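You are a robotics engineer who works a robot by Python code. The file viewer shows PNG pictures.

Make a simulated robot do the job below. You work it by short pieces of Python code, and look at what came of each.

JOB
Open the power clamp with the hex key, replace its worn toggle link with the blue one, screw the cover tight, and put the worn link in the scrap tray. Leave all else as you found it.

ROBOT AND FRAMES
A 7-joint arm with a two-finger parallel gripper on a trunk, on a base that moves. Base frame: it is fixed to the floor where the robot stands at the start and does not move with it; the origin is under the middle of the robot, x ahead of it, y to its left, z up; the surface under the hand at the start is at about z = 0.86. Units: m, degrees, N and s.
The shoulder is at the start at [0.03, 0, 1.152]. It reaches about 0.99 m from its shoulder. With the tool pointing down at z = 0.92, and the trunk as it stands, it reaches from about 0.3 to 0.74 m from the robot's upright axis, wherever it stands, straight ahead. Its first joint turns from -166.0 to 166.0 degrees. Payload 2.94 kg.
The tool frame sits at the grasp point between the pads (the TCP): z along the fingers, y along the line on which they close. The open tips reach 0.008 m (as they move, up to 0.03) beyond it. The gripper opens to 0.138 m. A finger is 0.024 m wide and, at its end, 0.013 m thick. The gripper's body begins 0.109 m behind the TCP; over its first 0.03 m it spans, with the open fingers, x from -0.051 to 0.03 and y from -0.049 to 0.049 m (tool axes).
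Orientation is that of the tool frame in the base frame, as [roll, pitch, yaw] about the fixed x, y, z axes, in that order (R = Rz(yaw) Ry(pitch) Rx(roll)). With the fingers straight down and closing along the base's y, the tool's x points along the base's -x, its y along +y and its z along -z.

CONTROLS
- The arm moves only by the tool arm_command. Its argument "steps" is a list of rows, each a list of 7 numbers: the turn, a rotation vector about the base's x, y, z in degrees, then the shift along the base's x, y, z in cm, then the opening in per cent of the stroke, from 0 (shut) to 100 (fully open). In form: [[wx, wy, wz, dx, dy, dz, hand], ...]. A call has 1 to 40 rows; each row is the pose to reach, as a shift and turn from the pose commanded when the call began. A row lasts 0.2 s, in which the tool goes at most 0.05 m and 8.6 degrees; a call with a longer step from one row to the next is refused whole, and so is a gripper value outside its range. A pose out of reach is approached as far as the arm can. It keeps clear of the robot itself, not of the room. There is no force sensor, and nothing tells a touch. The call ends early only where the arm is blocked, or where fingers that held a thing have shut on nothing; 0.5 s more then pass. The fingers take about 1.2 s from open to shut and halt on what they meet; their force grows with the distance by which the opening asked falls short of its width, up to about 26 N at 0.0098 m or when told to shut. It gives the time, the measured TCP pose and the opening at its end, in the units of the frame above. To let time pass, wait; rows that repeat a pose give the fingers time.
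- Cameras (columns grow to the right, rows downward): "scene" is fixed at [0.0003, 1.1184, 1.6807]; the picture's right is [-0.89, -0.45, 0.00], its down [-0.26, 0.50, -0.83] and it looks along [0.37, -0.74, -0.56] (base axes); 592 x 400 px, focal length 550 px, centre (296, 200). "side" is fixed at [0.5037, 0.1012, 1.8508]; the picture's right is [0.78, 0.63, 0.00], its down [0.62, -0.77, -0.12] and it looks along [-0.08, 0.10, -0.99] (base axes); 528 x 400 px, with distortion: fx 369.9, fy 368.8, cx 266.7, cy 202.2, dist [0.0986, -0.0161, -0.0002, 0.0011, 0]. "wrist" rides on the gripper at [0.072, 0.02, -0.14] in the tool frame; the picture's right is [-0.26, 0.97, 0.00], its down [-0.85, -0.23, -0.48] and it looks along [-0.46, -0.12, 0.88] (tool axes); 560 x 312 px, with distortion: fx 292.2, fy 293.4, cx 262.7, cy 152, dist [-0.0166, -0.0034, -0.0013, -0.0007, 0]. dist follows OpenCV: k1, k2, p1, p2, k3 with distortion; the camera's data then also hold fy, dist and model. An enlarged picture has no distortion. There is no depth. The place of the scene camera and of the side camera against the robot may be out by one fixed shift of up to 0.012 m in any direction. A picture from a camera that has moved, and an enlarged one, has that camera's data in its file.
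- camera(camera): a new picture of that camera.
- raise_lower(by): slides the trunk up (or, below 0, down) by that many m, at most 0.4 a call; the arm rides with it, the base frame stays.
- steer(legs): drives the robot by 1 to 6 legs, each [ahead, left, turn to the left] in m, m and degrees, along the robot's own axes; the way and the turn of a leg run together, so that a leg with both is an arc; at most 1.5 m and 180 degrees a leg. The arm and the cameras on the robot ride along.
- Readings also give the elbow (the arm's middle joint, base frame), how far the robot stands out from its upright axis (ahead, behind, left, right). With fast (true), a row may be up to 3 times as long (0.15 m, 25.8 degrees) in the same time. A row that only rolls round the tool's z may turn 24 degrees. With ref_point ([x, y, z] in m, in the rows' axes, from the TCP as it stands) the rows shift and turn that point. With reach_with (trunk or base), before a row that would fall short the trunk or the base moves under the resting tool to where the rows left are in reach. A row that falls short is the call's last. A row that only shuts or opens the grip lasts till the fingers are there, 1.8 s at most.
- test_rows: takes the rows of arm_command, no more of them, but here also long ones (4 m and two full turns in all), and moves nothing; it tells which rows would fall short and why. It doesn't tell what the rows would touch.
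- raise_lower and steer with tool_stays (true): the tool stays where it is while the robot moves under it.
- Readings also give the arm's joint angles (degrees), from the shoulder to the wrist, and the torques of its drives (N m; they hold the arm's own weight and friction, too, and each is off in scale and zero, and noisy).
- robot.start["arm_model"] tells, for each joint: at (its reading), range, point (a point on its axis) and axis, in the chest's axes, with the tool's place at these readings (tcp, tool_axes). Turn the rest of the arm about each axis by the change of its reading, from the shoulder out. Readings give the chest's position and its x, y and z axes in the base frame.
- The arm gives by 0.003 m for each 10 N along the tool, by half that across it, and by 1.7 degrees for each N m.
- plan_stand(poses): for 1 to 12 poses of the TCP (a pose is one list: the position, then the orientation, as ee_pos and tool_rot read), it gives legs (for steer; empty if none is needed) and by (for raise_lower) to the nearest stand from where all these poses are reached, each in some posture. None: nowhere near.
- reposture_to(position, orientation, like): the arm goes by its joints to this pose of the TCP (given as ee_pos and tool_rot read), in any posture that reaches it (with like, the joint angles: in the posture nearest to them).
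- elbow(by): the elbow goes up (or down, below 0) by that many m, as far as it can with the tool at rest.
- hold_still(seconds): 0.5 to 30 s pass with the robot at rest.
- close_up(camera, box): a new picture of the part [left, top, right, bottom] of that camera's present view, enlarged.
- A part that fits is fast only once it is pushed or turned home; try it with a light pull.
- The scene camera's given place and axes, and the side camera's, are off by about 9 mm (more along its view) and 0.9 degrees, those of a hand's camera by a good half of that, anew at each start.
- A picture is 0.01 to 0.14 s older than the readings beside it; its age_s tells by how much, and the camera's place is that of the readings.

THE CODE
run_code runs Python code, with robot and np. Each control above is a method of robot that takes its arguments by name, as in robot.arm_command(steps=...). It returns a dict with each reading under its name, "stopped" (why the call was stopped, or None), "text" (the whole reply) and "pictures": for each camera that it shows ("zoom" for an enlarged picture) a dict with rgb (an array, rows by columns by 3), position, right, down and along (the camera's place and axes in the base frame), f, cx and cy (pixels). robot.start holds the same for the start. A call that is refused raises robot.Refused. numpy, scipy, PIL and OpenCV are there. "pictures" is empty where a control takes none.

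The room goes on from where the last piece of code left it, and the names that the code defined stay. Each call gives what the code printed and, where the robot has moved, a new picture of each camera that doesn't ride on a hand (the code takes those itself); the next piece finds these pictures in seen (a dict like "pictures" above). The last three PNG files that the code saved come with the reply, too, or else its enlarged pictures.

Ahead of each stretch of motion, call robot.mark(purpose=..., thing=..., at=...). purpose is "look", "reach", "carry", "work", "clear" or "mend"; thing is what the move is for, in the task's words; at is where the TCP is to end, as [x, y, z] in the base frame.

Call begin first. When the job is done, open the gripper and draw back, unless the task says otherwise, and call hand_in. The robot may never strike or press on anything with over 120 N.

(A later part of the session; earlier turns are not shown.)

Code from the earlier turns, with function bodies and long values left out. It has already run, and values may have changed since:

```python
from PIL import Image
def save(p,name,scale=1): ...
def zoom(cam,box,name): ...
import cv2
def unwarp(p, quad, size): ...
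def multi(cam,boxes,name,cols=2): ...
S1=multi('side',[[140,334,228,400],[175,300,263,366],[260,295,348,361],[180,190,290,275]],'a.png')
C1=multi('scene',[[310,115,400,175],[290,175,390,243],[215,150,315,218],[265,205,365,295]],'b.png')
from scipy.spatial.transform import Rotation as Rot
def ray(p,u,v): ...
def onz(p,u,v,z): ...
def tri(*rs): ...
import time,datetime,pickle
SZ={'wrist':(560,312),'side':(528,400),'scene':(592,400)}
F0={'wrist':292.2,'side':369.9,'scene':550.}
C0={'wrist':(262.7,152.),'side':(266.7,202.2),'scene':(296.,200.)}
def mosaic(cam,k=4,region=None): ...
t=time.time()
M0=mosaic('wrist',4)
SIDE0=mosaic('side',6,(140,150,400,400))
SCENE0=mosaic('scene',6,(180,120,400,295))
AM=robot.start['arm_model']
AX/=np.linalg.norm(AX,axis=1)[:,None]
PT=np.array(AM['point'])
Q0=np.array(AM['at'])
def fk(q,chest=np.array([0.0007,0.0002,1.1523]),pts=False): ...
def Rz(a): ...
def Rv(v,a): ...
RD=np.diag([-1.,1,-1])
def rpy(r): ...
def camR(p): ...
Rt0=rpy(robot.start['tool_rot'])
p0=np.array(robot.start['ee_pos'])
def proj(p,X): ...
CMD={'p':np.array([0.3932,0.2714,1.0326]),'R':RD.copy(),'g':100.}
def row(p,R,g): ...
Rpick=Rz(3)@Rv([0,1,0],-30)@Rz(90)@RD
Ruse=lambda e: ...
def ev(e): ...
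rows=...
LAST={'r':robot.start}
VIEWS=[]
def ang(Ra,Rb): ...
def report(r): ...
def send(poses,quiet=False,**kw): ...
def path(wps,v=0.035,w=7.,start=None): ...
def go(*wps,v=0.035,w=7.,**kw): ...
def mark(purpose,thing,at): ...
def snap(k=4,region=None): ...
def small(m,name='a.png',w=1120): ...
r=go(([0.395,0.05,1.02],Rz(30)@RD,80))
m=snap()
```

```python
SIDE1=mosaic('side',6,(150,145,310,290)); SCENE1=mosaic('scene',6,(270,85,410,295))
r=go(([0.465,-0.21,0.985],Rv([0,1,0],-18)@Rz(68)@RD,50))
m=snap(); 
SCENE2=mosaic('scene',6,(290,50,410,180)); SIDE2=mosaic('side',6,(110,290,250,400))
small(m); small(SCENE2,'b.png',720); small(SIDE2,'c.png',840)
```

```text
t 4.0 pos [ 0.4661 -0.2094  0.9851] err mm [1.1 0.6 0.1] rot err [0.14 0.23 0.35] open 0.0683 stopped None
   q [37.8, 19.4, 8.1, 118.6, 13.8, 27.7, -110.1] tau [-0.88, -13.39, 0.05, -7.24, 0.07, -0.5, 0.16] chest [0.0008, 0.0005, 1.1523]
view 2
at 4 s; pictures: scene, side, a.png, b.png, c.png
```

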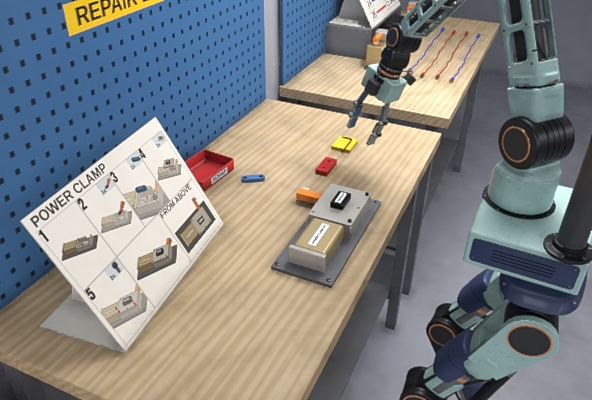

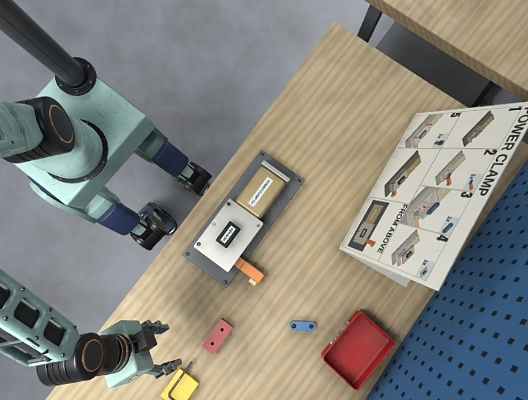

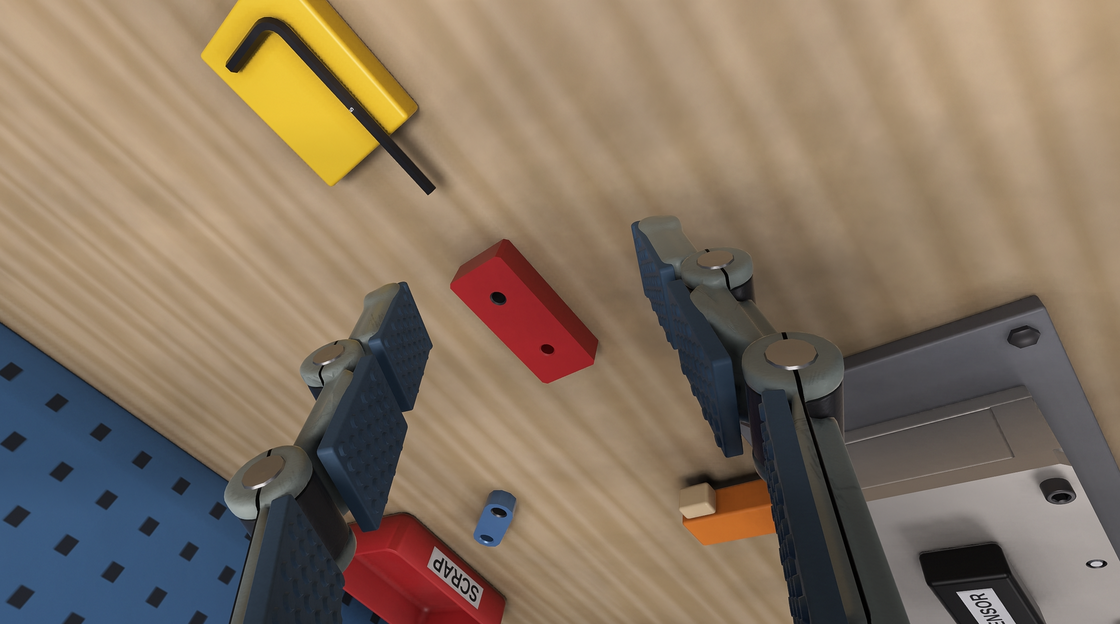

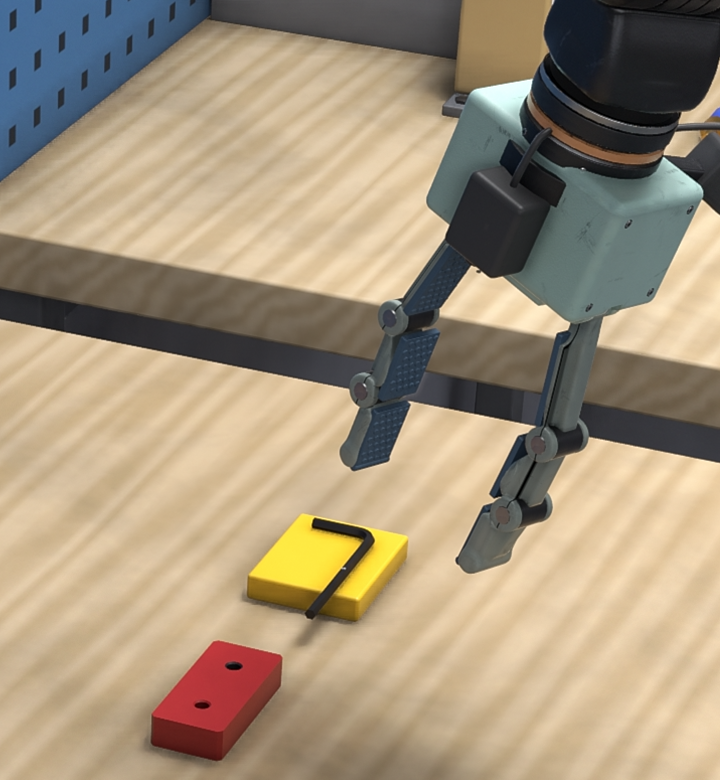

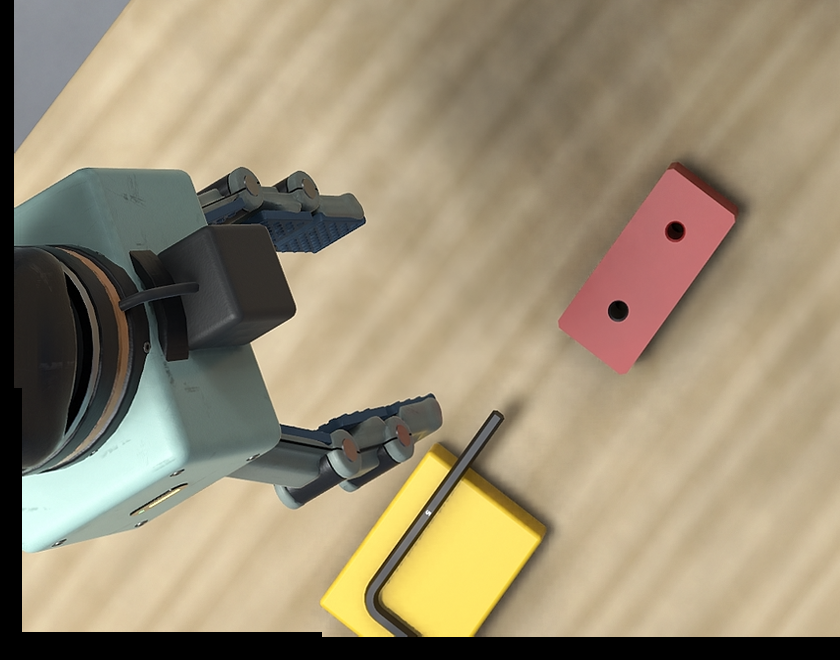

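```python
from scipy.optimize import least_squares,minimize
from scipy.ndimage import map_coordinates,gaussian_filter
def ortho(p,c,half,res=5e-5,ex=(0,-1,0),ey=(-1,0,0)):
    # picture: right = ex, down = ey  (default: up is +x, right is -y)
    hx,hy=(half,half) if np.isscalar(half) else half
    gx=np.arange(-int(round(hx/res)),int(round(hx/res))+1)*res; gy=np.arange(-int(round(hy/res)),int(round(hy/res))+1)*res
    X=np.array(c)+gx[None,:,None]*np.array(ex)+gy[:,None,None]*np.array(ey)
    uv=proj(p,X).astype(np.float32)
    return cv2.remap(p['rgb'],uv[...,0],uv[...,1],cv2.INTER_CUBIC)
def samp(p,X):
    uv=proj(p,X).astype(np.float32); sh=uv.shape[:-1]; uv=uv.reshape(-1,2)
    return np.stack([map_coordinates(p['rgb'][...,k],[uv[:,1],uv[:,0]],order=1,output=float,mode='nearest') for k in range(3)],-1).reshape(*sh,3)
TH=np.linspace(0,2*np.pi,72,endpoint=False);UC=np.stack([np.cos(TH),np.sin(TH),0*TH],1)
def circfit(p,c,r,rng=1.2e-3,sign=1,fixr=False,d=None):
    c=np.array(c,float); d=d or max(1.2e-4,0.8*np.linalg.norm(c-p['position'])/p['f'])
    def sc(x):
        x=np.atleast_2d(x); cc=c+np.c_[x[:,:2],0*x[:,0]]*1e-3; rr=(r+(0 if fixr else 1)*x[:,2]*1e-3)[:,None,None]
        g=(samp(p,cc[:,None]+(rr+d)*UC)-samp(p,cc[:,None]+(rr-d)*UC)).sum(-1)
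        g=np.abs(g) if sign==0 else g*sign
        return -(np.sign(g)*np.sqrt(np.abs(g))).mean(-1)
    gr=np.linspace(-rng,rng,17)*1e3
    G=np.array([(a,b,k) for a in gr for b in gr for k in([0] if fixr else(-.3,-.15,0,.15,.3))]); x=G[np.argmin(sc(G))]
    x=minimize(lambda x:sc(x)[0],x,method='Nelder-Mead',options=dict(initial_simplex=np.vstack([x,x+np.eye(3)*.08]),xatol=2e-3,fatol=1e-4)).x
    return c+np.array([x[0],x[1],0])*1e-3, r+(0 if fixr else x[2]*1e-3)
def linefit(p,a,b,n,rng=1.2e-3,sign=1,N=24,trim=.12):
    a,b,n=map(np.array,(a,b,n)); s=np.linspace(trim,1-trim,N); o=np.linspace(-rng,rng,97)
    I=samp(p,a+(b-a)*s[:,None,None]+o[None,:,None]*n)
    g=np.gradient(gaussian_filter(I,(0,4,0)),axis=1); g=np.linalg.norm(g,axis=-1) if sign==0 else g.sum(-1)*sign
    e=o[np.argmax(g,1)]
    k=least_squares(lambda k:(k[0]+k[1]*s-e*1e3),[np.median(e)*1e3,0],loss='cauchy',f_scale=.05).x*1e-3
    return a+n*k[0],b+n*(k[0]+k[1])
def quadfit(p,P,sign=-1,rng=1.0e-3):
    P=[np.array(x) for x in P];c=np.mean(P,0);L=[]
    for i in range(4):
        a,b=P[i],P[(i+1)%4];n=np.cross(b-a,[0,0,1]);n/=np.linalg.norm(n)
        if n@(a-c)<0:n=-n
        a,b=linefit(p,a,b,n,rng,sign);L.append((a,(b-a)/np.linalg.norm(b-a)))
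    return [tri(L[i-1],L[i])[0] for i in range(4)]
def sheet(ims,name,cols=8):
    h=max(i.shape[0] for i in ims);w_=max(i.shape[1] for i in ims);rows=-(-len(ims)//cols)
    S=np.zeros((rows*h,min(cols,len(ims))*w_,3),np.uint8)
    for k,i in enumerate(ims): S[k//cols*h:k//cols*h+i.shape[0],k%cols*w_:k%cols*w_+i.shape[1]]=i
    Image.fromarray(S).save(name)
def gam(im,g=.6): return (255*(im/255.)**g).astype(np.uint8)
ZL={'sA':.915,'sB':.915,'d1':.909,'d2':.909,'r1':.88,'r2':.88,'l1':.872,'l2':.872}
RL={'sA':.005,'sB':.005,'d1':.0037,'d2':.0037,'r1':.0042,'r2':.0042,'l1':.006,'l2':.006}
def rect(m):
    R=camR(m); m['right'],m['down'],m['along']=R.T; return m
for m in VIEWS+[SIDE0,SIDE1,SIDE2,SCENE0,SCENE1,SCENE2]: rect(m)
SIDEF=rect(mosaic('side',6,(150,145,330,400))); SCENEF=rect(mosaic('scene',6,(230,130,390,295)))
clicks={0:{'sA':(380,452),'d1':(158,521),'r1':(59,1061),'l1':(548,1225)},
1:{'sA':(1424,364),'sB':(831,235),'d1':(1136,297),'d2':(1284,714),'r1':(282,709),'r2':(129,686),'l1':(661,1087),'l2':(723,1161)},
2:{'sB':(2121,993),'d1':(2193,1127),'r1':(1094,698),'r2':(996,596),'l1':(997,1025),'l2':(973,1077)},
'side':{k:tuple(proj(SIDEF,onz(p,u,v,.9))) for k,(p,u,v) in dict(sA=(S1[3],233,65),sB=(S1[3],93,253),d1=(S1[3],164,159),d2=(S1[3],371,167),r1=(S1[1],282,182),r2=(S1[1],224,263),l1=(S1[2],202,189),l2=(S1[2],307,192)).items()},
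'scene':{k:tuple(proj(SCENEF,onz(p,u,v,.9))) for k,(p,u,v) in dict(sA=(C1[1],353,264),sB=(C1[1],454,107),d1=(C1[1],404,194),d2=(C1[1],137,217),r1=(SCENE2,202,705),r2=(SCENE2,233,666),l1=(C1[2],272,154),l2=(C1[2],178,162)).items()}}
def V(i): return {'side':SIDEF,'scene':SCENEF}[i] if isinstance(i,str) else VIEWS[i]
OBS={};ims=[]
def showc(p,c,r,txt,half=.008,res=1e-4):
    im=gam(ortho(p,c,half,res)).copy();n=im.shape[0]//2
    for t in TH[::2]: im[int(round(n+r/res*np.sin(t))),int(round(n+r/res*np.cos(t)))]=(0,255,0)
    cv2.putText(im,txt,(2,12),0,.4,(255,255,0));return im
for i,cl in clicks.items():
    for k,(u,v) in cl.items():
        c,r_=circfit(V(i),onz(V(i),u,v,ZL[k]),RL[k]);OBS[i,k]=proj(V(i),c);ims.append(showc(V(i),c,r_,f'{i} {k} {r_*1e3:.2f}'))
sheet(ims,'a.png',9)
```

```text
at 4 s; pictures: a.png
```

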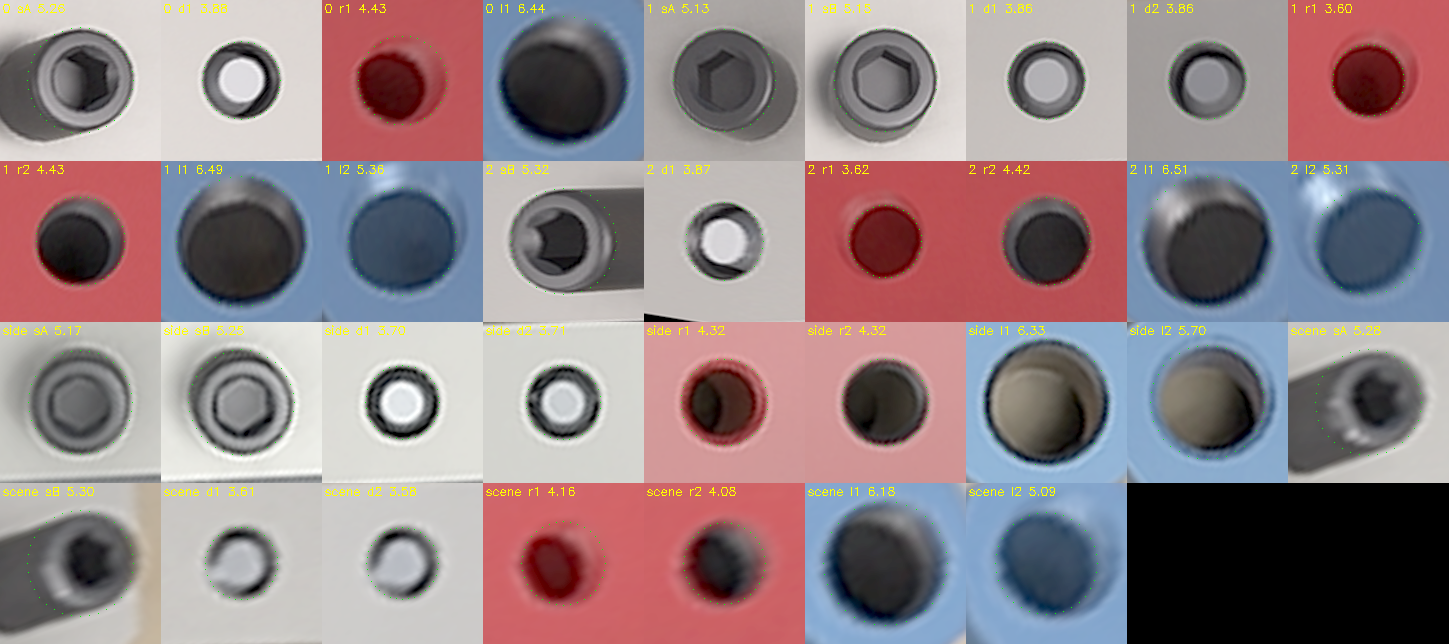

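```python
for k in list(OBS):
    if k[1] in('sA','sB','r1','l2'): del OBS[k]
lab={(0,'S'):[(138,719),(297,671),(332,718),(176,766)],(0,'P'):[(594,547),(923,446),(950,513),(628,610)],
(1,'S'):[(992,481),(1198,523),(1182,583),(980,541)]}
ZQ={'S':.925,'P':.905};ims=[]
def addlab(i,k,P,p=None):
    p=p or V(i)
    for rng in(2e-3,.7e-3): P=quadfit(p,P,rng=rng)
    for j in range(4): OBS[i,k+str(j)]=proj(p,P[j])
    c=np.mean(P,0);im=ortho(p,c,(.045,.015),2e-4).copy()
    for x in P: cv2.circle(im,(int(round(225-(x[1]-c[1])/2e-4)),int(round(75-(x[0]-c[0])/2e-4))),1,(255,0,0))
    ims.append(im);return P
for (i,k),c in lab.items(): P=addlab(i,k,[onz(V(i),u,v,ZQ[k]) for u,v in c])
addlab('side','S',[onz(S1[3],u-528,v-399,.925) for u,v in [(722,632),(770,564),(794,581),(747,649)]])
addlab('scene','S',[onz(C1[1],u-592,v,.925) for u,v in [(930,108),(893,164),(858,157),(896,101)]])
PP=addlab('scene','P',[onz(C1[3],u-592,v-400,.903) for u,v in [(953,487),(891,582),(856,573),(922,480)]])
addlab('side','P',PP)
sheet(ims,'a.png',3)
CAL={'wrist':np.zeros(6),'side':np.zeros(6),'scene':np.zeros(6)}; DV={}
def cal(p,cam=None,x=None,dv=None):
    cam=cam or p['cam']; x=CAL[cam] if x is None else x; R=camR(p); q=dict(p)
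    pos=np.array(p['position'])+R@x[:3]*1e-3; R2=R@Rot.from_rotvec(np.radians(x[3:6])).as_matrix()
    if dv is not None:
        D=Rot.from_rotvec(np.radians(dv[3:])).as_matrix(); t=np.array(p['read']['ee_pos']); pos=t+D@(pos-t)+dv[:3]*1e-3; R2=D@R2
    q['position']=pos; q['right'],q['down'],q['along']=R2.T; return q
LM={}
def CV(i): return cal(V(i),dv=DV.get(i))
def BA(verbose=True,sp=.3,sr=.08):
    names=sorted({k for _,k in OBS if sum(1 for a,b in OBS if b==k)>1}); vs=sorted({i for i,_ in OBS if not isinstance(i,str)})
    for k in names:
        if k not in LM: LM[k]=tri(*[ray(CV(i),*OBS[i,kk]) for i,kk in OBS if kk==k])[0]
    x0=np.r_[CAL['wrist'],CAL['side'],CAL['scene'],np.concatenate([DV.get(i,np.zeros(6)) for i in vs]),np.concatenate([LM[k]*1e3 for k in names])]
    idx={i:[k for a,k in OBS if a==i and k in names] for i in vs+['side','scene']}
    def un(x): return dict(zip(('wrist','side','scene'),x[:18].reshape(3,6))),dict(zip(vs,x[18:18+6*len(vs)].reshape(-1,6))),dict(zip(names,x[18+6*len(vs):].reshape(-1,3)*1e-3))
    def res(x):
        c,dv,L=un(x);o=[]
        for i,ks in idx.items():
            if ks: q=cal(V(i),x=c[V(i)['cam']],dv=dv.get(i)); o.append(((proj(q,np.array([L[k] for k in ks]))-np.array([OBS[i,k] for k in ks]))/.4).ravel())
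        o+=[c['wrist']/[4,4,5,.5,.5,.5],c['side']/[8,8,12,.8,.8,.8],c['scene']/[8,8,12,.8,.8,.8]]+[dv[i]/[sp,sp,sp,sr,sr,sr] for i in vs]
        return np.concatenate(o)
    s=least_squares(res,x0,loss='soft_l1',f_scale=2); c,dv,L=un(s.x); CAL.update(c);DV.update(dv);LM.update(L)
    sd=np.sqrt(np.diag(np.linalg.inv(s.jac.T@s.jac)))
    print('rms',np.sqrt(np.mean(s.fun**2)),'max',np.abs(s.fun).max());print(CAL,'sd wrist',sd[:6],'sd lm',sd[-3:])
    if verbose:
        for i in vs: print(i,DV[i])
        for k in names: print(k,LM[k])
BA()
```

```text
rms 2.5555843629458503 max 17.538384326328753
{'wrist': array([-4.756 , -9.939 , -5.6925,  0.2147,  0.5247, -0.0626]), 'side': array([23.0156,  0.6175, -4.6734, -0.4096, -1.6303, -0.1226]), 'scene': array([-10.3252,   6.4612,   4.3479,   0.8266,   0.5448,  -1.0006])} sd wrist [2.3174 2.3962 3.3918 0.1879 0.132  0.2586] sd lm [1.9243 2.0203 2.6363]
0 [ 0.1124  0.1669  0.186   0.0975 -0.1087 -0.246 ]
1 [-0.1826 -0.4823 -0.0801 -0.1763  0.061   0.074 ]
2 [ 0.0394  0.2082 -0.0936 -0.0005 -0.0062  0.0934]
P0 [0.3983 0.1511 0.9124]
P1 [0.3949 0.2374 0.9116]
P2 [0.4132 0.2383 0.9119]
P3 [0.4163 0.1527 0.9135]
S0 [0.4038 0.0367 0.9344]
S1 [0.4018 0.0814 0.9342]
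S2 [0.416  0.0821 0.9342]
S3 [0.4181 0.0374 0.9344]
d1 [0.3633 0.0571 0.9164]
d2 [0.4538 0.1246 0.9158]
l1 [ 0.6816 -0.0169  0.8758]
r2 [ 0.5474 -0.1779  0.8813]
at 4 s; pictures: a.png
```

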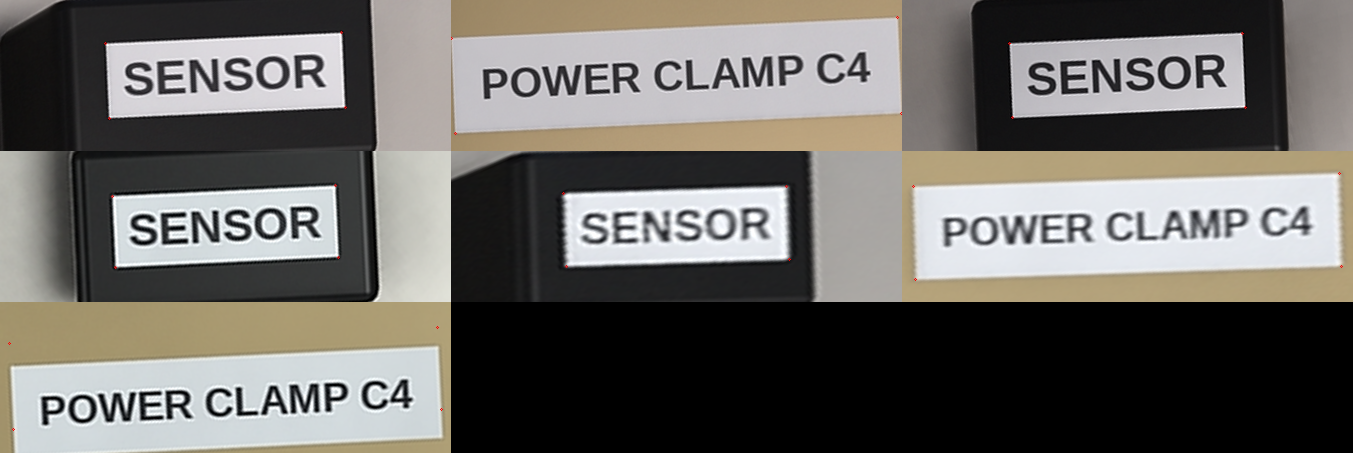

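```python
ims=[]
addlab('side','P',[x+np.array([-.0052,0,0]) for x in PP])
BA()
# nominal camera in tool frame, averaged over the views
def nomcam():
    ts=[];Rs=[]
    for m in VIEWS:
        Rt=rpy(m['read']['tool_rot']);ts.append(Rt.T@(m['position']-np.array(m['read']['ee_pos'])));Rs.append(Rt.T@camR(m))
    Rm=Rot.from_matrix(Rs).mean()
    print(np.array(ts)*1e3, np.degrees((Rot.from_matrix(Rs)*Rm.inv()).as_rotvec()))
    return np.mean(ts,0),Rm.as_matrix()
TC,RC=nomcam()
def TV(m):
    m=V(m) if not isinstance(m,dict) else m
    q=dict(m);q['position']=TC;q['right'],q['down'],q['along']=RC.T;return cal(q)
def grid(im,c0,c1,half,res,step=.005,s0=1,s1=1):
    im=im.copy();hx,hy=(half,half) if np.isscalar(half) else half; ov=im.copy()
    for g in np.arange(np.ceil((c0-hx)/step),np.floor((c0+hx)/step)+1)*step:
        u=int(round((hx+s0*(g-c0))/res));cv2.line(ov,(u,0),(u,im.shape[0]),(0,255,0),1);cv2.putText(im,f'{g*1e3:.0f}',(u+1,10),0,.33,(255,255,0))
    for g in np.arange(np.ceil((c1-hy)/step),np.floor((c1+hy)/step)+1)*step:
        u=int(round((hy+s1*(g-c1))/res));cv2.line(ov,(0,u),(im.shape[1],u),(0,255,0),1);cv2.putText(im,f'{g*1e3:.0f}',(1,u-1),0,.33,(255,255,0))
    return cv2.addWeighted(im,.8,ov,.2,0)
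ims=[grid(gam(ortho(TV(i),[.012,0,-.015],(.09,.045),2e-4,(0,1,0),(0,0,-1))),0,-.015,(.09,.045),2e-4,.01,1,-1) for i in range(3)]
sheet(ims,'a.png',2)
```

```text
rms 0.4038611219897101 max 2.0084926459183285
{'wrist': array([-2.6402, -8.034 , -4.0551, -0.1124,  0.3478,  0.3033]), 'side': array([ 3.1902,  0.5298, -3.7499, -0.4691, -0.1575,  0.3922]), 'scene': array([-1.1249, -1.2084, 21.8902,  0.6431,  0.0899, -0.429 ])} sd wrist [2.0232 2.2425 3.4278 0.1585 0.114  0.2201] sd lm [1.9119 1.9068 2.4761]
0 [ 0.048   0.1382  0.023   0.0172 -0.0181  0.0047]
1 [-0.0769 -0.2312 -0.0433 -0.0303 -0.0002  0.0268]
2 [ 0.0188  0.0876  0.0224  0.0251  0.0145 -0.0262]
P0 [0.3997 0.1548 0.9187]
P1 [0.3964 0.2391 0.9184]
P2 [0.4145 0.2398 0.9184]
P3 [0.4178 0.1555 0.9188]
S0 [0.4062 0.0394 0.937 ]
S1 [0.4044 0.0837 0.9369]
S2 [0.4186 0.0842 0.9369]
S3 [0.4203 0.04   0.9371]
d1 [0.3663 0.06   0.9194]
d2 [0.4562 0.1258 0.9195]
l1 [ 0.6825 -0.0157  0.8793]
r2 [ 0.548  -0.1747  0.8829]
[[  72.3132   18.8258 -140.874 ]
 [  70.984    20.0256 -141.4373]
 [  72.0898   17.2374 -141.3179]] [[-0.0148 -0.1502  0.0598]
 [ 0.0449 -0.0066 -0.061 ]
 [-0.0301  0.1568  0.0011]]
at 4 s; pictures: a.png
```

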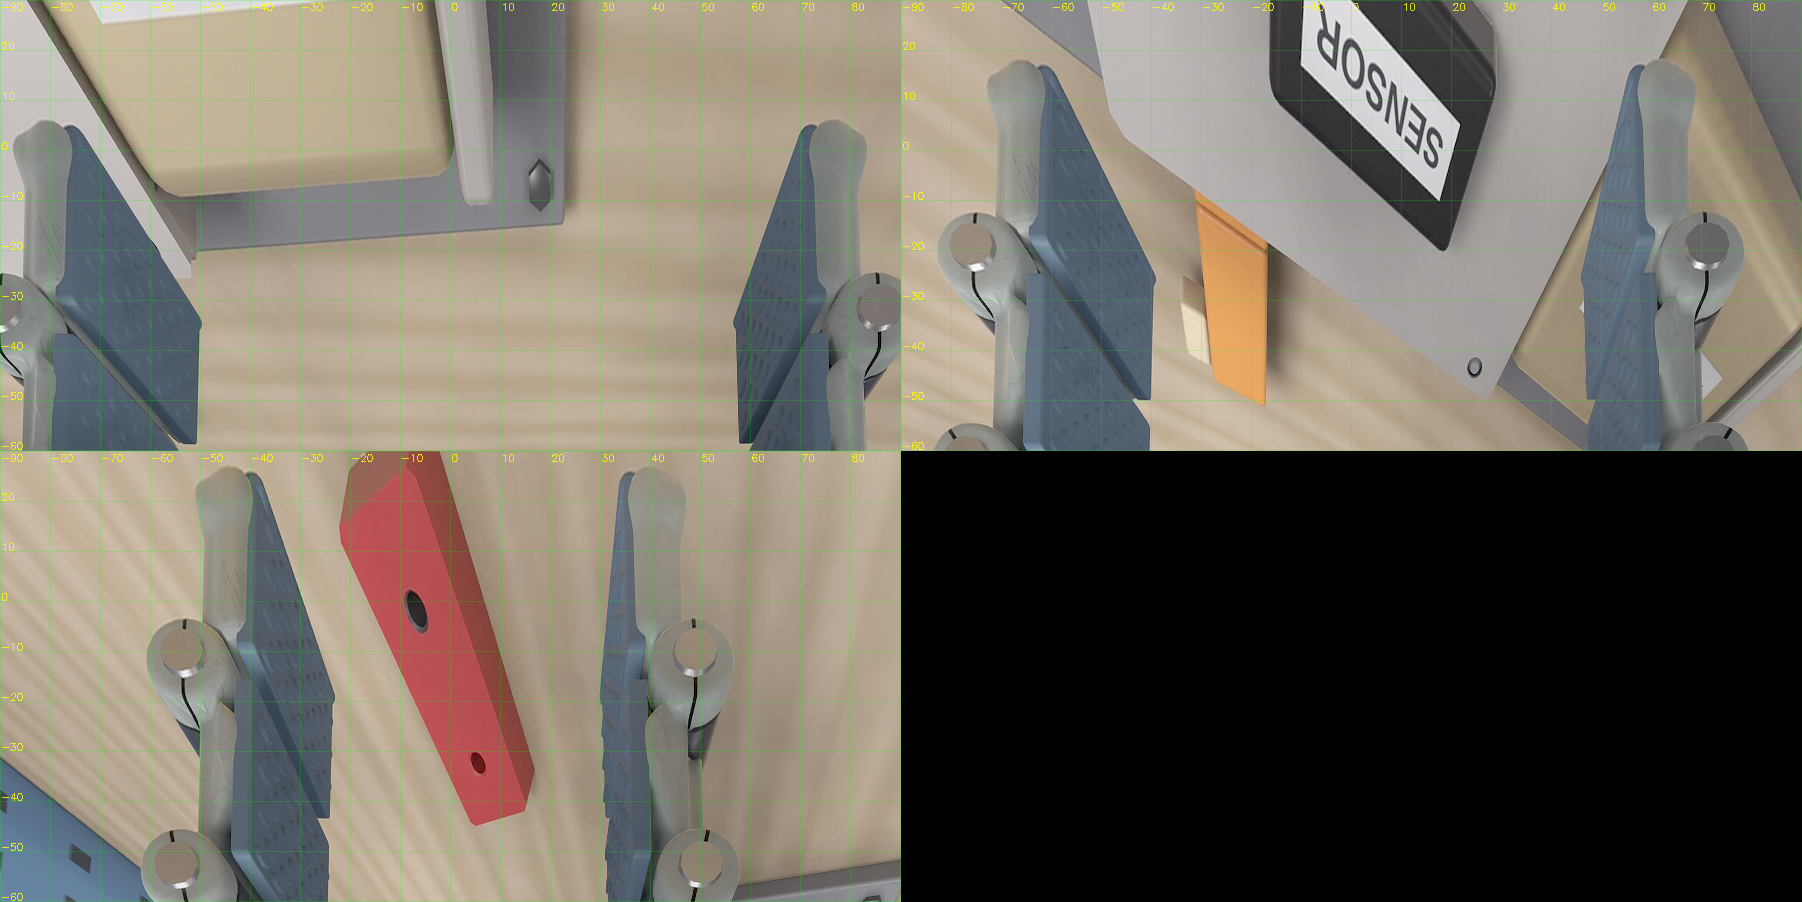

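```python
def toolpose(m):
    R=camR(m)@RC.T; return m['position']-R@TC,R
for m in VIEWS:
    pc,Rc_=m['cmd']; print('cam in cmd frame',Rc_.T@(m['position']-pc)*1e3, np.degrees(Rot.from_matrix(Rc_.T@camR(m)@RC.T).as_rotvec()))
    pf,Rf=fk(m['read']['joint angles'],np.array(m['read']['chest position'])); print('  cam in fk frame',Rf.T@(m['position']-pf)*1e3,np.degrees(Rot.from_matrix(Rf.T@camR(m)@RC.T).as_rotvec()),' fk-read',(pf-m['read']['ee_pos'])*1e3)
print(LAST['r']['pictures'].keys())
def xf(p,R,t):
    # camera p expressed in the frame whose pose is (R,t)
    q=dict(p);q['position']=R.T@(p['position']-t);q['right'],q['down'],q['along']=(R.T@camR(p)).T;return q
PERM=np.array([[0,0,1],[1,0,0],[0,1,0.]])  # new (x,y,z) = tool (y,z,x)
ims=[]
for nm,p,i,x in(('scene0',SCENE0,0,.015),('scene1',SCENE1,1,.015),('scene2',SCENE2,2,-.015),('side2',SIDE2,2,-.015)):
    t,R=toolpose(VIEWS[i]); q=xf(cal(p),R,t)
    ims.append(grid(gam(ortho(q,[x,0,-.03],(.1,.06),2.5e-4,(0,1,0),(0,0,-1))),0,-.03,(.1,.06),2.5e-4,.01,1,-1))
sheet(ims,'a.png',2)
```

```text
cam in cmd frame [  72.1   18.8 -140.4] [-0.0148 -0.0502 -0.0402]
  cam in fk frame [  72.0067   18.8542 -140.0157] [-0.0328 -0.1095  0.0284]  fk-read [-0.2157 -0.1123  0.9158]
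cam in cmd frame [  73.2368   18.1501 -142.    ] [-0.3552 -0.3065 -0.1619]
  cam in fk frame [  72.8841   19.8676 -140.5606] [0.032  0.0139 0.0818]  fk-read [1.5744 1.2615 0.9197]
cam in cmd frame [  71.5622   15.3529 -140.9831] [-0.3323  0.0157 -0.2882]
  cam in fk frame [  73.1692   17.5264 -141.2445] [ 0.0934  0.0968 -0.1492]  fk-read [0.4798 0.7573 0.1144]
dict_keys([])
at 4 s; pictures: a.png
```

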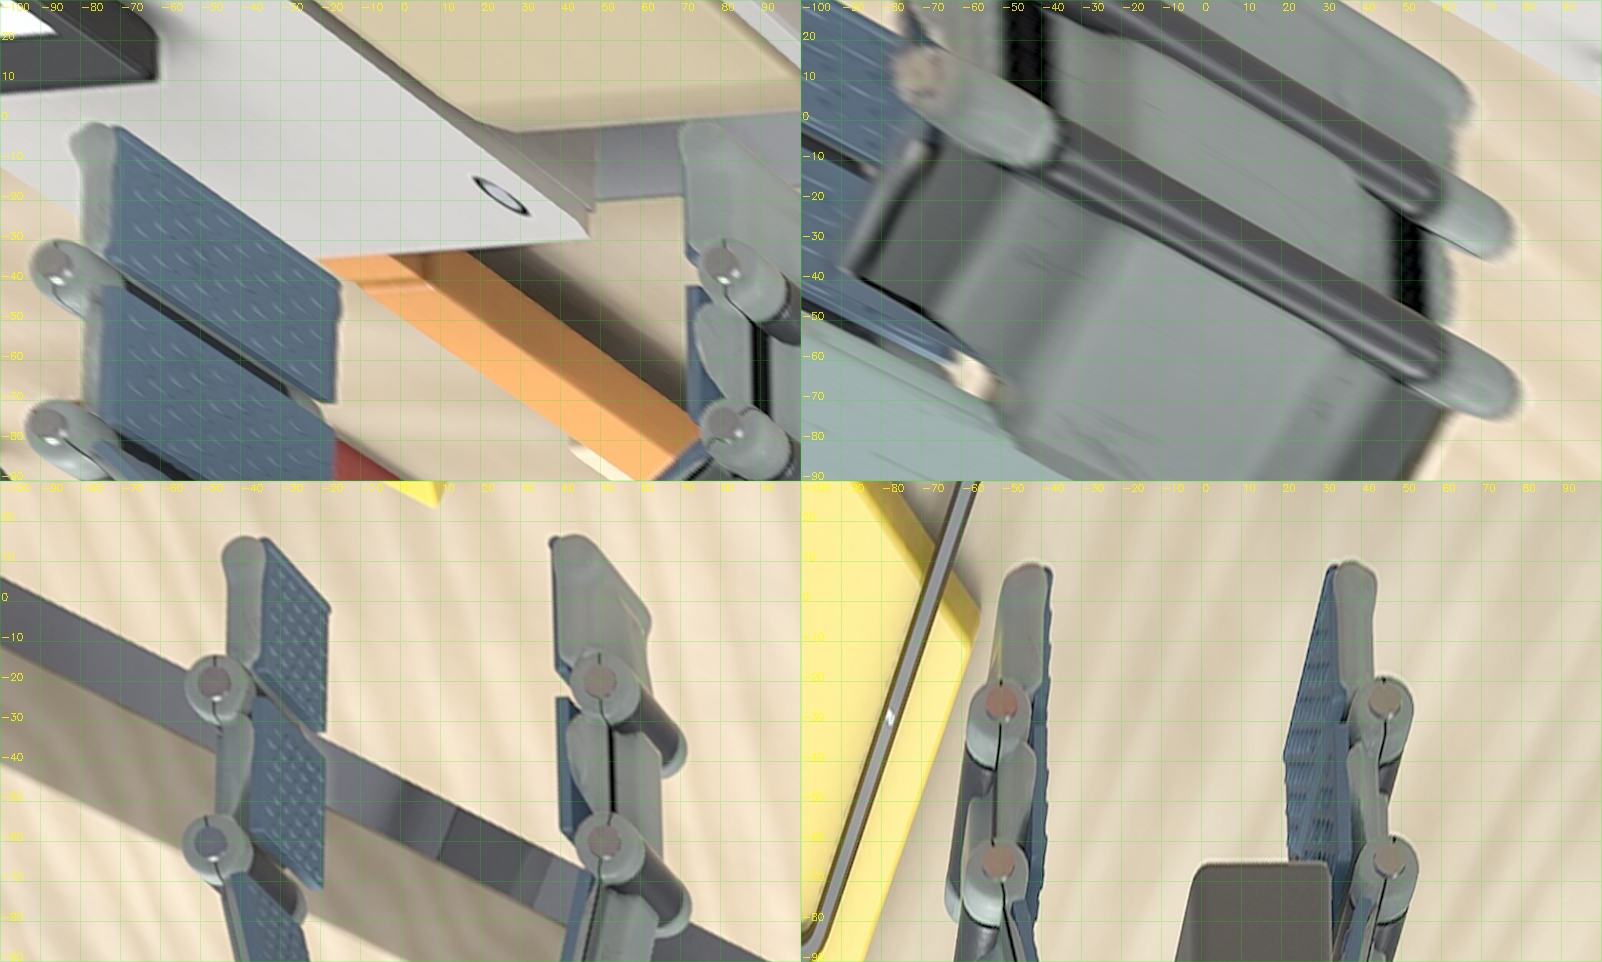

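```python
for k in range(2):
    q=robot.camera(camera='wrist')['pictures']['wrist'];print(q['position'],q['right'])
print(VIEWS[2]['position'],VIEWS[2]['right'])
print(robot.test_rows(steps=[[0,0,0,0,0,0,50]]))
KOBS=[];ims=[]  # (picture, view, side y, side x, knuckle no, pixel)
def addk(p,i,sx,guess,x=None):
    if p is None: q=TV(i)
    else: t,R=toolpose(VIEWS[i]); q=xf(cal(p),R,t)
    q=xf(q,PERM,np.zeros(3))
    for n,y,z in guess:
        c,r_=circfit(q,[y*1e-3,z*1e-3,x or sx*.015],.0041,rng=1.5e-3,sign=0)
        KOBS.append((p,i,np.sign(y),sx,n,proj(q,c)));ims.append(showc(q,c,r_,f'{i} {r_*1e3:.2f}'))
addk(None,0,1,[(0,-90,-32),(0,86,-31.5)],.012)
addk(None,1,1,[(0,-75.5,-19),(0,71.3,-18.7)],.012)
addk(None,2,1,[(0,-53.7,-10),(0,49,-10),(1,-54.7,-52.3),(1,50.2,-52.3)],.012)
addk(SCENE0,0,1,[(0,-86,-36),(0,81,-35.5),(1,-87,-76.3),(1,82,-76.3)])
addk(SCENE2,2,-1,[(0,-46.3,-20),(0,49.8,-19.7),(1,-47.5,-60.3),(1,51,-60.3)])
addk(SIDE2,2,-1,[(0,-49.8,-25.5),(0,46,-25),(1,-50.7,-65.5),(1,47.3,-65)])
sheet(ims,'a.png',8)
KP={}
def BA(verbose=True,sp=.6,sr=.1):
    names=sorted({k for _,k in OBS if sum(1 for a,b in OBS if b==k)>1}); vs=sorted({i for i,_ in OBS if not isinstance(i,str)}|{k[1] for k in KOBS})
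    for k in names:
        if k not in LM: LM[k]=tri(*[ray(CV(i),*OBS[i,kk]) for i,kk in OBS if kk==k])[0]
    kn=sorted({(k[1],k[4]) for k in KOBS})
    x0=np.r_[CAL['wrist'],CAL['side'],CAL['scene'],np.concatenate([DV.get(i,np.zeros(6)) for i in vs]),KP.get('x',14.5),np.concatenate([KP.get(k,[60,-20-40*k[1]]) for k in kn]),np.concatenate([LM[k]*1e3 for k in names])]
    idx={i:[k for a,k in OBS if a==i and k in names] for i in vs+['side','scene']}; n1=18+6*len(vs); n2=n1+1+2*len(kn)
    TP={i:toolpose(VIEWS[i]) for i in vs}
    def un(x): return dict(zip(('wrist','side','scene'),x[:18].reshape(3,6))),dict(zip(vs,x[18:n1].reshape(-1,6))),dict(zip(names,x[n2:].reshape(-1,3)*1e-3)),{'x':x[n1],**dict(zip(kn,x[n1+1:n2].reshape(-1,2)))}
    def res(x):
        c,dv,L,K=un(x);o=[]
        for i,ks in idx.items():
            if ks: q=cal(V(i),x=c[V(i)['cam']],dv=dv.get(i)); o.append(((proj(q,np.array([L[k] for k in ks]))-np.array([OBS[i,k] for k in ks]))/.3).ravel())
        for p,i,sy,sx,n,uv in KOBS:
            X=np.array([sx*K['x'],sy*K[i,n][0],K[i,n][1]])*1e-3; t,R=TP[i]; X=t+R@X
            if p is None: q=cal(VIEWS[i],x=c['wrist']);s_=1.
            else:
                t0=np.array(VIEWS[i]['read']['ee_pos']);X=t0+Rot.from_rotvec(np.radians(dv[i][3:])).apply(X-t0)+dv[i][:3]*1e-3;q=cal(p,x=c[p['cam']]);s_=.4
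            o.append((proj(q,X)-uv)/s_)
        o+=[c['wrist']/[4,4,5,.5,.5,.5],c['side']/[8,8,12,.8,.8,.8],c['scene']/[8,8,12,.8,.8,.8]]+[dv[i]/[sp,sp,sp,sr,sr,sr] for i in vs]
        return np.concatenate(o)
    s=least_squares(res,x0); s=least_squares(res,s.x,loss='soft_l1',f_scale=1.5); c,dv,L,K=un(s.x); CAL.update(c);DV.update(dv);LM.update(L);KP.update(K)
    sd=np.sqrt(np.diag(np.linalg.inv(s.jac.T@s.jac)))
    print('rms',np.sqrt(np.mean(s.fun**2)),'max',np.abs(s.fun).max());print(CAL,'sd wrist',sd[:6],'sd lm',sd[-3:])
    if verbose:
        print(KP)
        for i in vs: print(i,DV[i])
        for k in names: print(k,LM[k])
def camR(p): return np.array([p['right'],p['down'],p['along']]).T
def rect(m):
    R=Rot.from_matrix(camR(m)).as_matrix(); m['right'],m['down'],m['along']=R.T; return m
_mos=mosaic
def mosaic(*a,**k): return rect(_mos(*a,**k))
BA()
```

```text
[ 0.3824 -0.2706  1.1064] [-0.762   0.6012 -0.2406]
[ 0.3824 -0.2706  1.1064] [-0.762   0.6012 -0.2406]
[ 0.3824 -0.2706  1.1064] [-0.762   0.6012 -0.2406]
{'stopped': None, 'text': 'every row is in reach', 'every row is in reach': '', 'pictures': {}}
rms 0.9060075876825849 max 6.139288528668203
{'wrist': array([-0.9397, -7.533 ,  0.146 ,  0.0376,  0.3837,  0.2503]), 'side': array([ 8.1865,  4.8029,  0.6617, -0.2082, -0.3327,  0.363 ]), 'scene': array([-4.3148,  0.4069, 24.0228,  0.5497,  0.1371, -0.5771])} sd wrist [0.1645 1.2317 2.243  0.0925 0.0562 0.0336] sd lm [0.7121 0.6112 2.6118]
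{'x': np.float64(13.512195321541164), (0, 0): array([ 83.3182, -33.7399]), (0, 1): array([ 83.9926, -73.5315]), (1, 0): array([ 69.4147, -22.1462]), (2, 0): array([ 48.5034, -13.6325]), (2, 1): array([ 49.558 , -53.7906])}
0 [-0.7542  0.4353  0.0823  0.0244 -0.0178 -0.0101]
1 [ 0.2638 -0.8308 -0.2638  0.0489 -0.0016  0.0305]
2 [ 0.2564  0.237   0.2031 -0.0321  0.0029 -0.1441]
P0 [0.4011 0.1565 0.9151]
P1 [0.3977 0.2408 0.9149]
P2 [0.4158 0.2415 0.9149]
P3 [0.4192 0.1572 0.9151]
S0 [0.4078 0.0412 0.9333]
S1 [0.406  0.0854 0.9332]
S2 [0.4201 0.086  0.9332]
S3 [0.4219 0.0418 0.9333]
d1 [0.3678 0.0617 0.9158]
d2 [0.4576 0.1276 0.9158]
l1 [ 0.6837 -0.0135  0.875 ]
r2 [ 0.5493 -0.1722  0.8791]
at 4 s; pictures: scene, side, a.png
```

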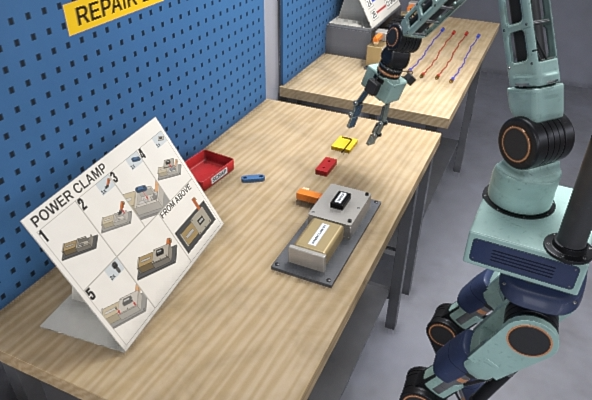

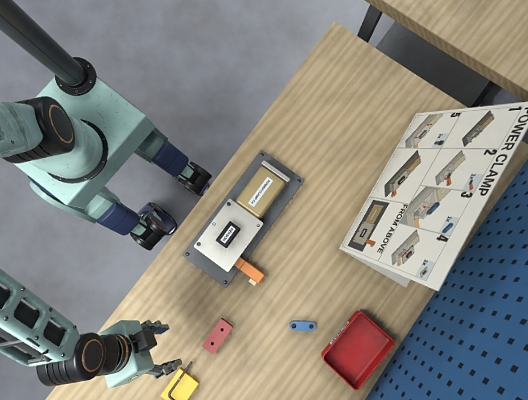

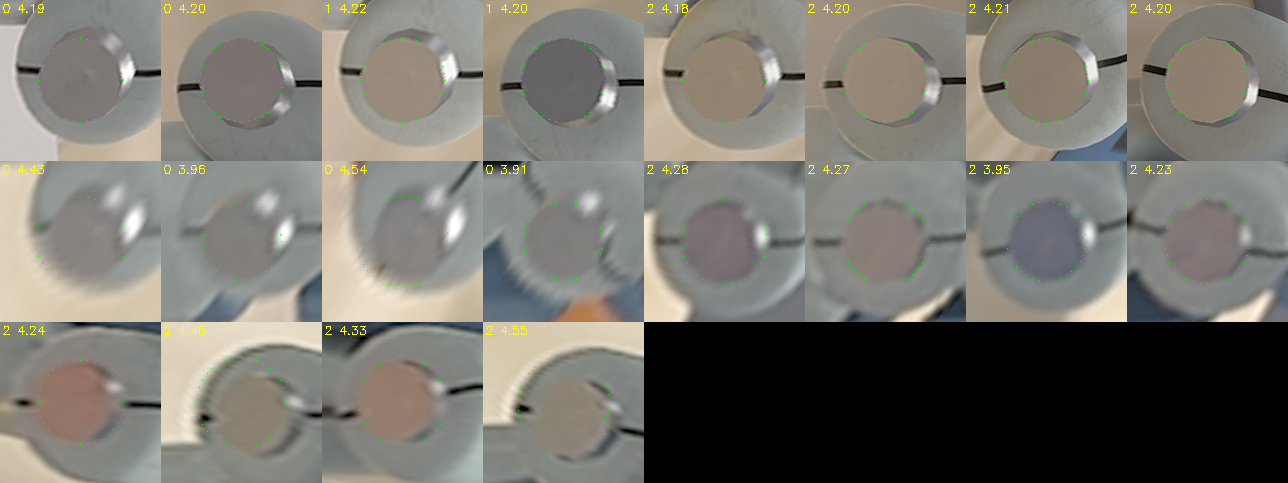

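```python
KOBS=[k for j,k in enumerate(KOBS) if j not in(10,17,19)]; BA(False)
def top(p,c,half,res,step=.005,g=.7):
    return grid(gam(ortho(p,c,half,res),g),c[1],c[0],half,res,step,-1,-1)
# table height from the wood grain
def ncc(a,b):
    a=a.astype(float).mean(-1);b=b.astype(float).mean(-1);a=gaussian_filter(a,2)-gaussian_filter(a,14);b=gaussian_filter(b,2)-gaussian_filter(b,14);return (a*b).sum()/np.sqrt((a*a).sum()*(b*b).sum())
zs=np.arange(.85,.872,.0005)
for c,a,b in(([.47,-.15],1,'side'),([.62,-.27],2,'side'),([.55,.25],0,'side')):
    s=[ncc(ortho(CV(a),[*c,z],.025,5e-4),ortho(CV(b),[*c,z],.025,5e-4)) for z in zs];print(zs[np.argmax(s)],max(s))
print('5 mark',tri(ray(CV(2),703,219),ray(cal(SIDE2),428.5,512.5),ray(cal(SCENE2),344,568)))
print('yellow top/bottom corner',tri(ray(CV(2),662,371),ray(cal(SCENE2),248,579)))
c=[.55,-.28,.8795]
sheet([top(CV(2),c,(.075,.045),2e-4,.01),top(CV('side'),c,(.075,.045),2e-4,.01),top(CV('scene'),c,(.075,.045),2e-4,.01),gam(cv2.resize(VIEWS[2]['rgb'][:420,380:940],None,fx=1.07,fy=1.07),.45)],'a.png',2)
```

```text
rms 0.5370228093375738 max 3.135302300941305
{'wrist': array([-0.7923, -7.4572,  0.6232, -0.0571,  0.3481,  0.3065]), 'side': array([ 7.3422,  4.5511,  1.6214, -0.2432, -0.2632,  0.4416]), 'scene': array([-5.0105,  1.1828, 26.7257,  0.609 ,  0.1622, -0.4643])} sd wrist [0.1759 1.2336 2.2148 0.0975 0.0583 0.0339] sd lm [0.6942 0.6089 2.5902]
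0.8629999999999985 0.821382276459894
0.8639999999999984 0.13532317759043486
0.8629999999999985 0.9910522588920928
5 mark (array([ 0.5383, -0.2824,  0.8832]), [np.float64(0.08), np.float64(0.31), np.float64(0.33)])
yellow top/bottom corner (array([ 0.5823, -0.2636,  0.8753]), [np.float64(0.52), np.float64(0.52)])
at 4 s; pictures: a.png
```

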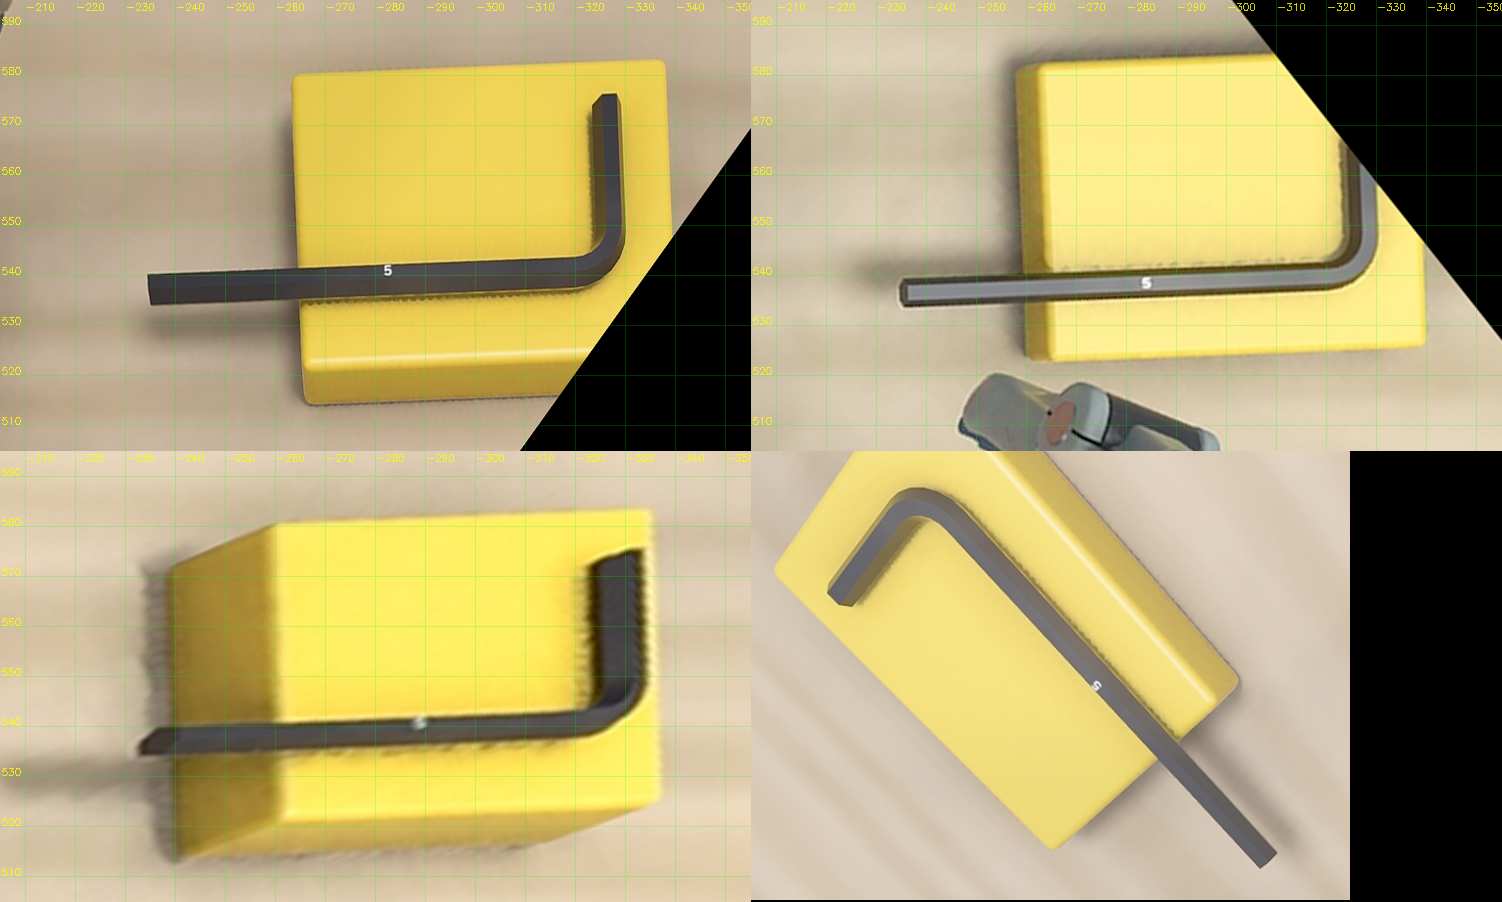

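```python
KYAW=2.3; Rpick=Rz(KYAW)@Rv([0,1,0],-30)@Rz(90)@RD
KG=np.array([0.5370,-0.2495,0.8805])
Ppick=KG-Rpick@[0,0,.015]
mark('reach','hex key',Ppick)
r=go((Ppick-Rpick@[0,0,.05],Rpick,20),(Ppick-Rpick@[0,0,.018],Rpick,11,.016),v=.025)
m=snap(); SC=mosaic('scene',6,(300,90,400,180)); SD=mosaic('side',6,(130,310,240,400))
small(m); sheet([SC['rgb'],SD['rgb']],'b.png')
```

```text
t 5.7 pos [ 0.5205 -0.25    0.91  ] err mm [-0.01  0.16  0.92] rot err [ 0.  -0.1  0.1] open 0.0152 stopped None
   q [60.3, 38.2, 29.6, 115.4, 15.9, 7.3, -147.8] tau [-0.48, -15.99, 3.6, -5.75, 0.08, -0.41, 0.19] chest [0.0005, 0.0003, 1.1524]
view 3
at 6 s; pictures: scene, side, a.png, b.png
```

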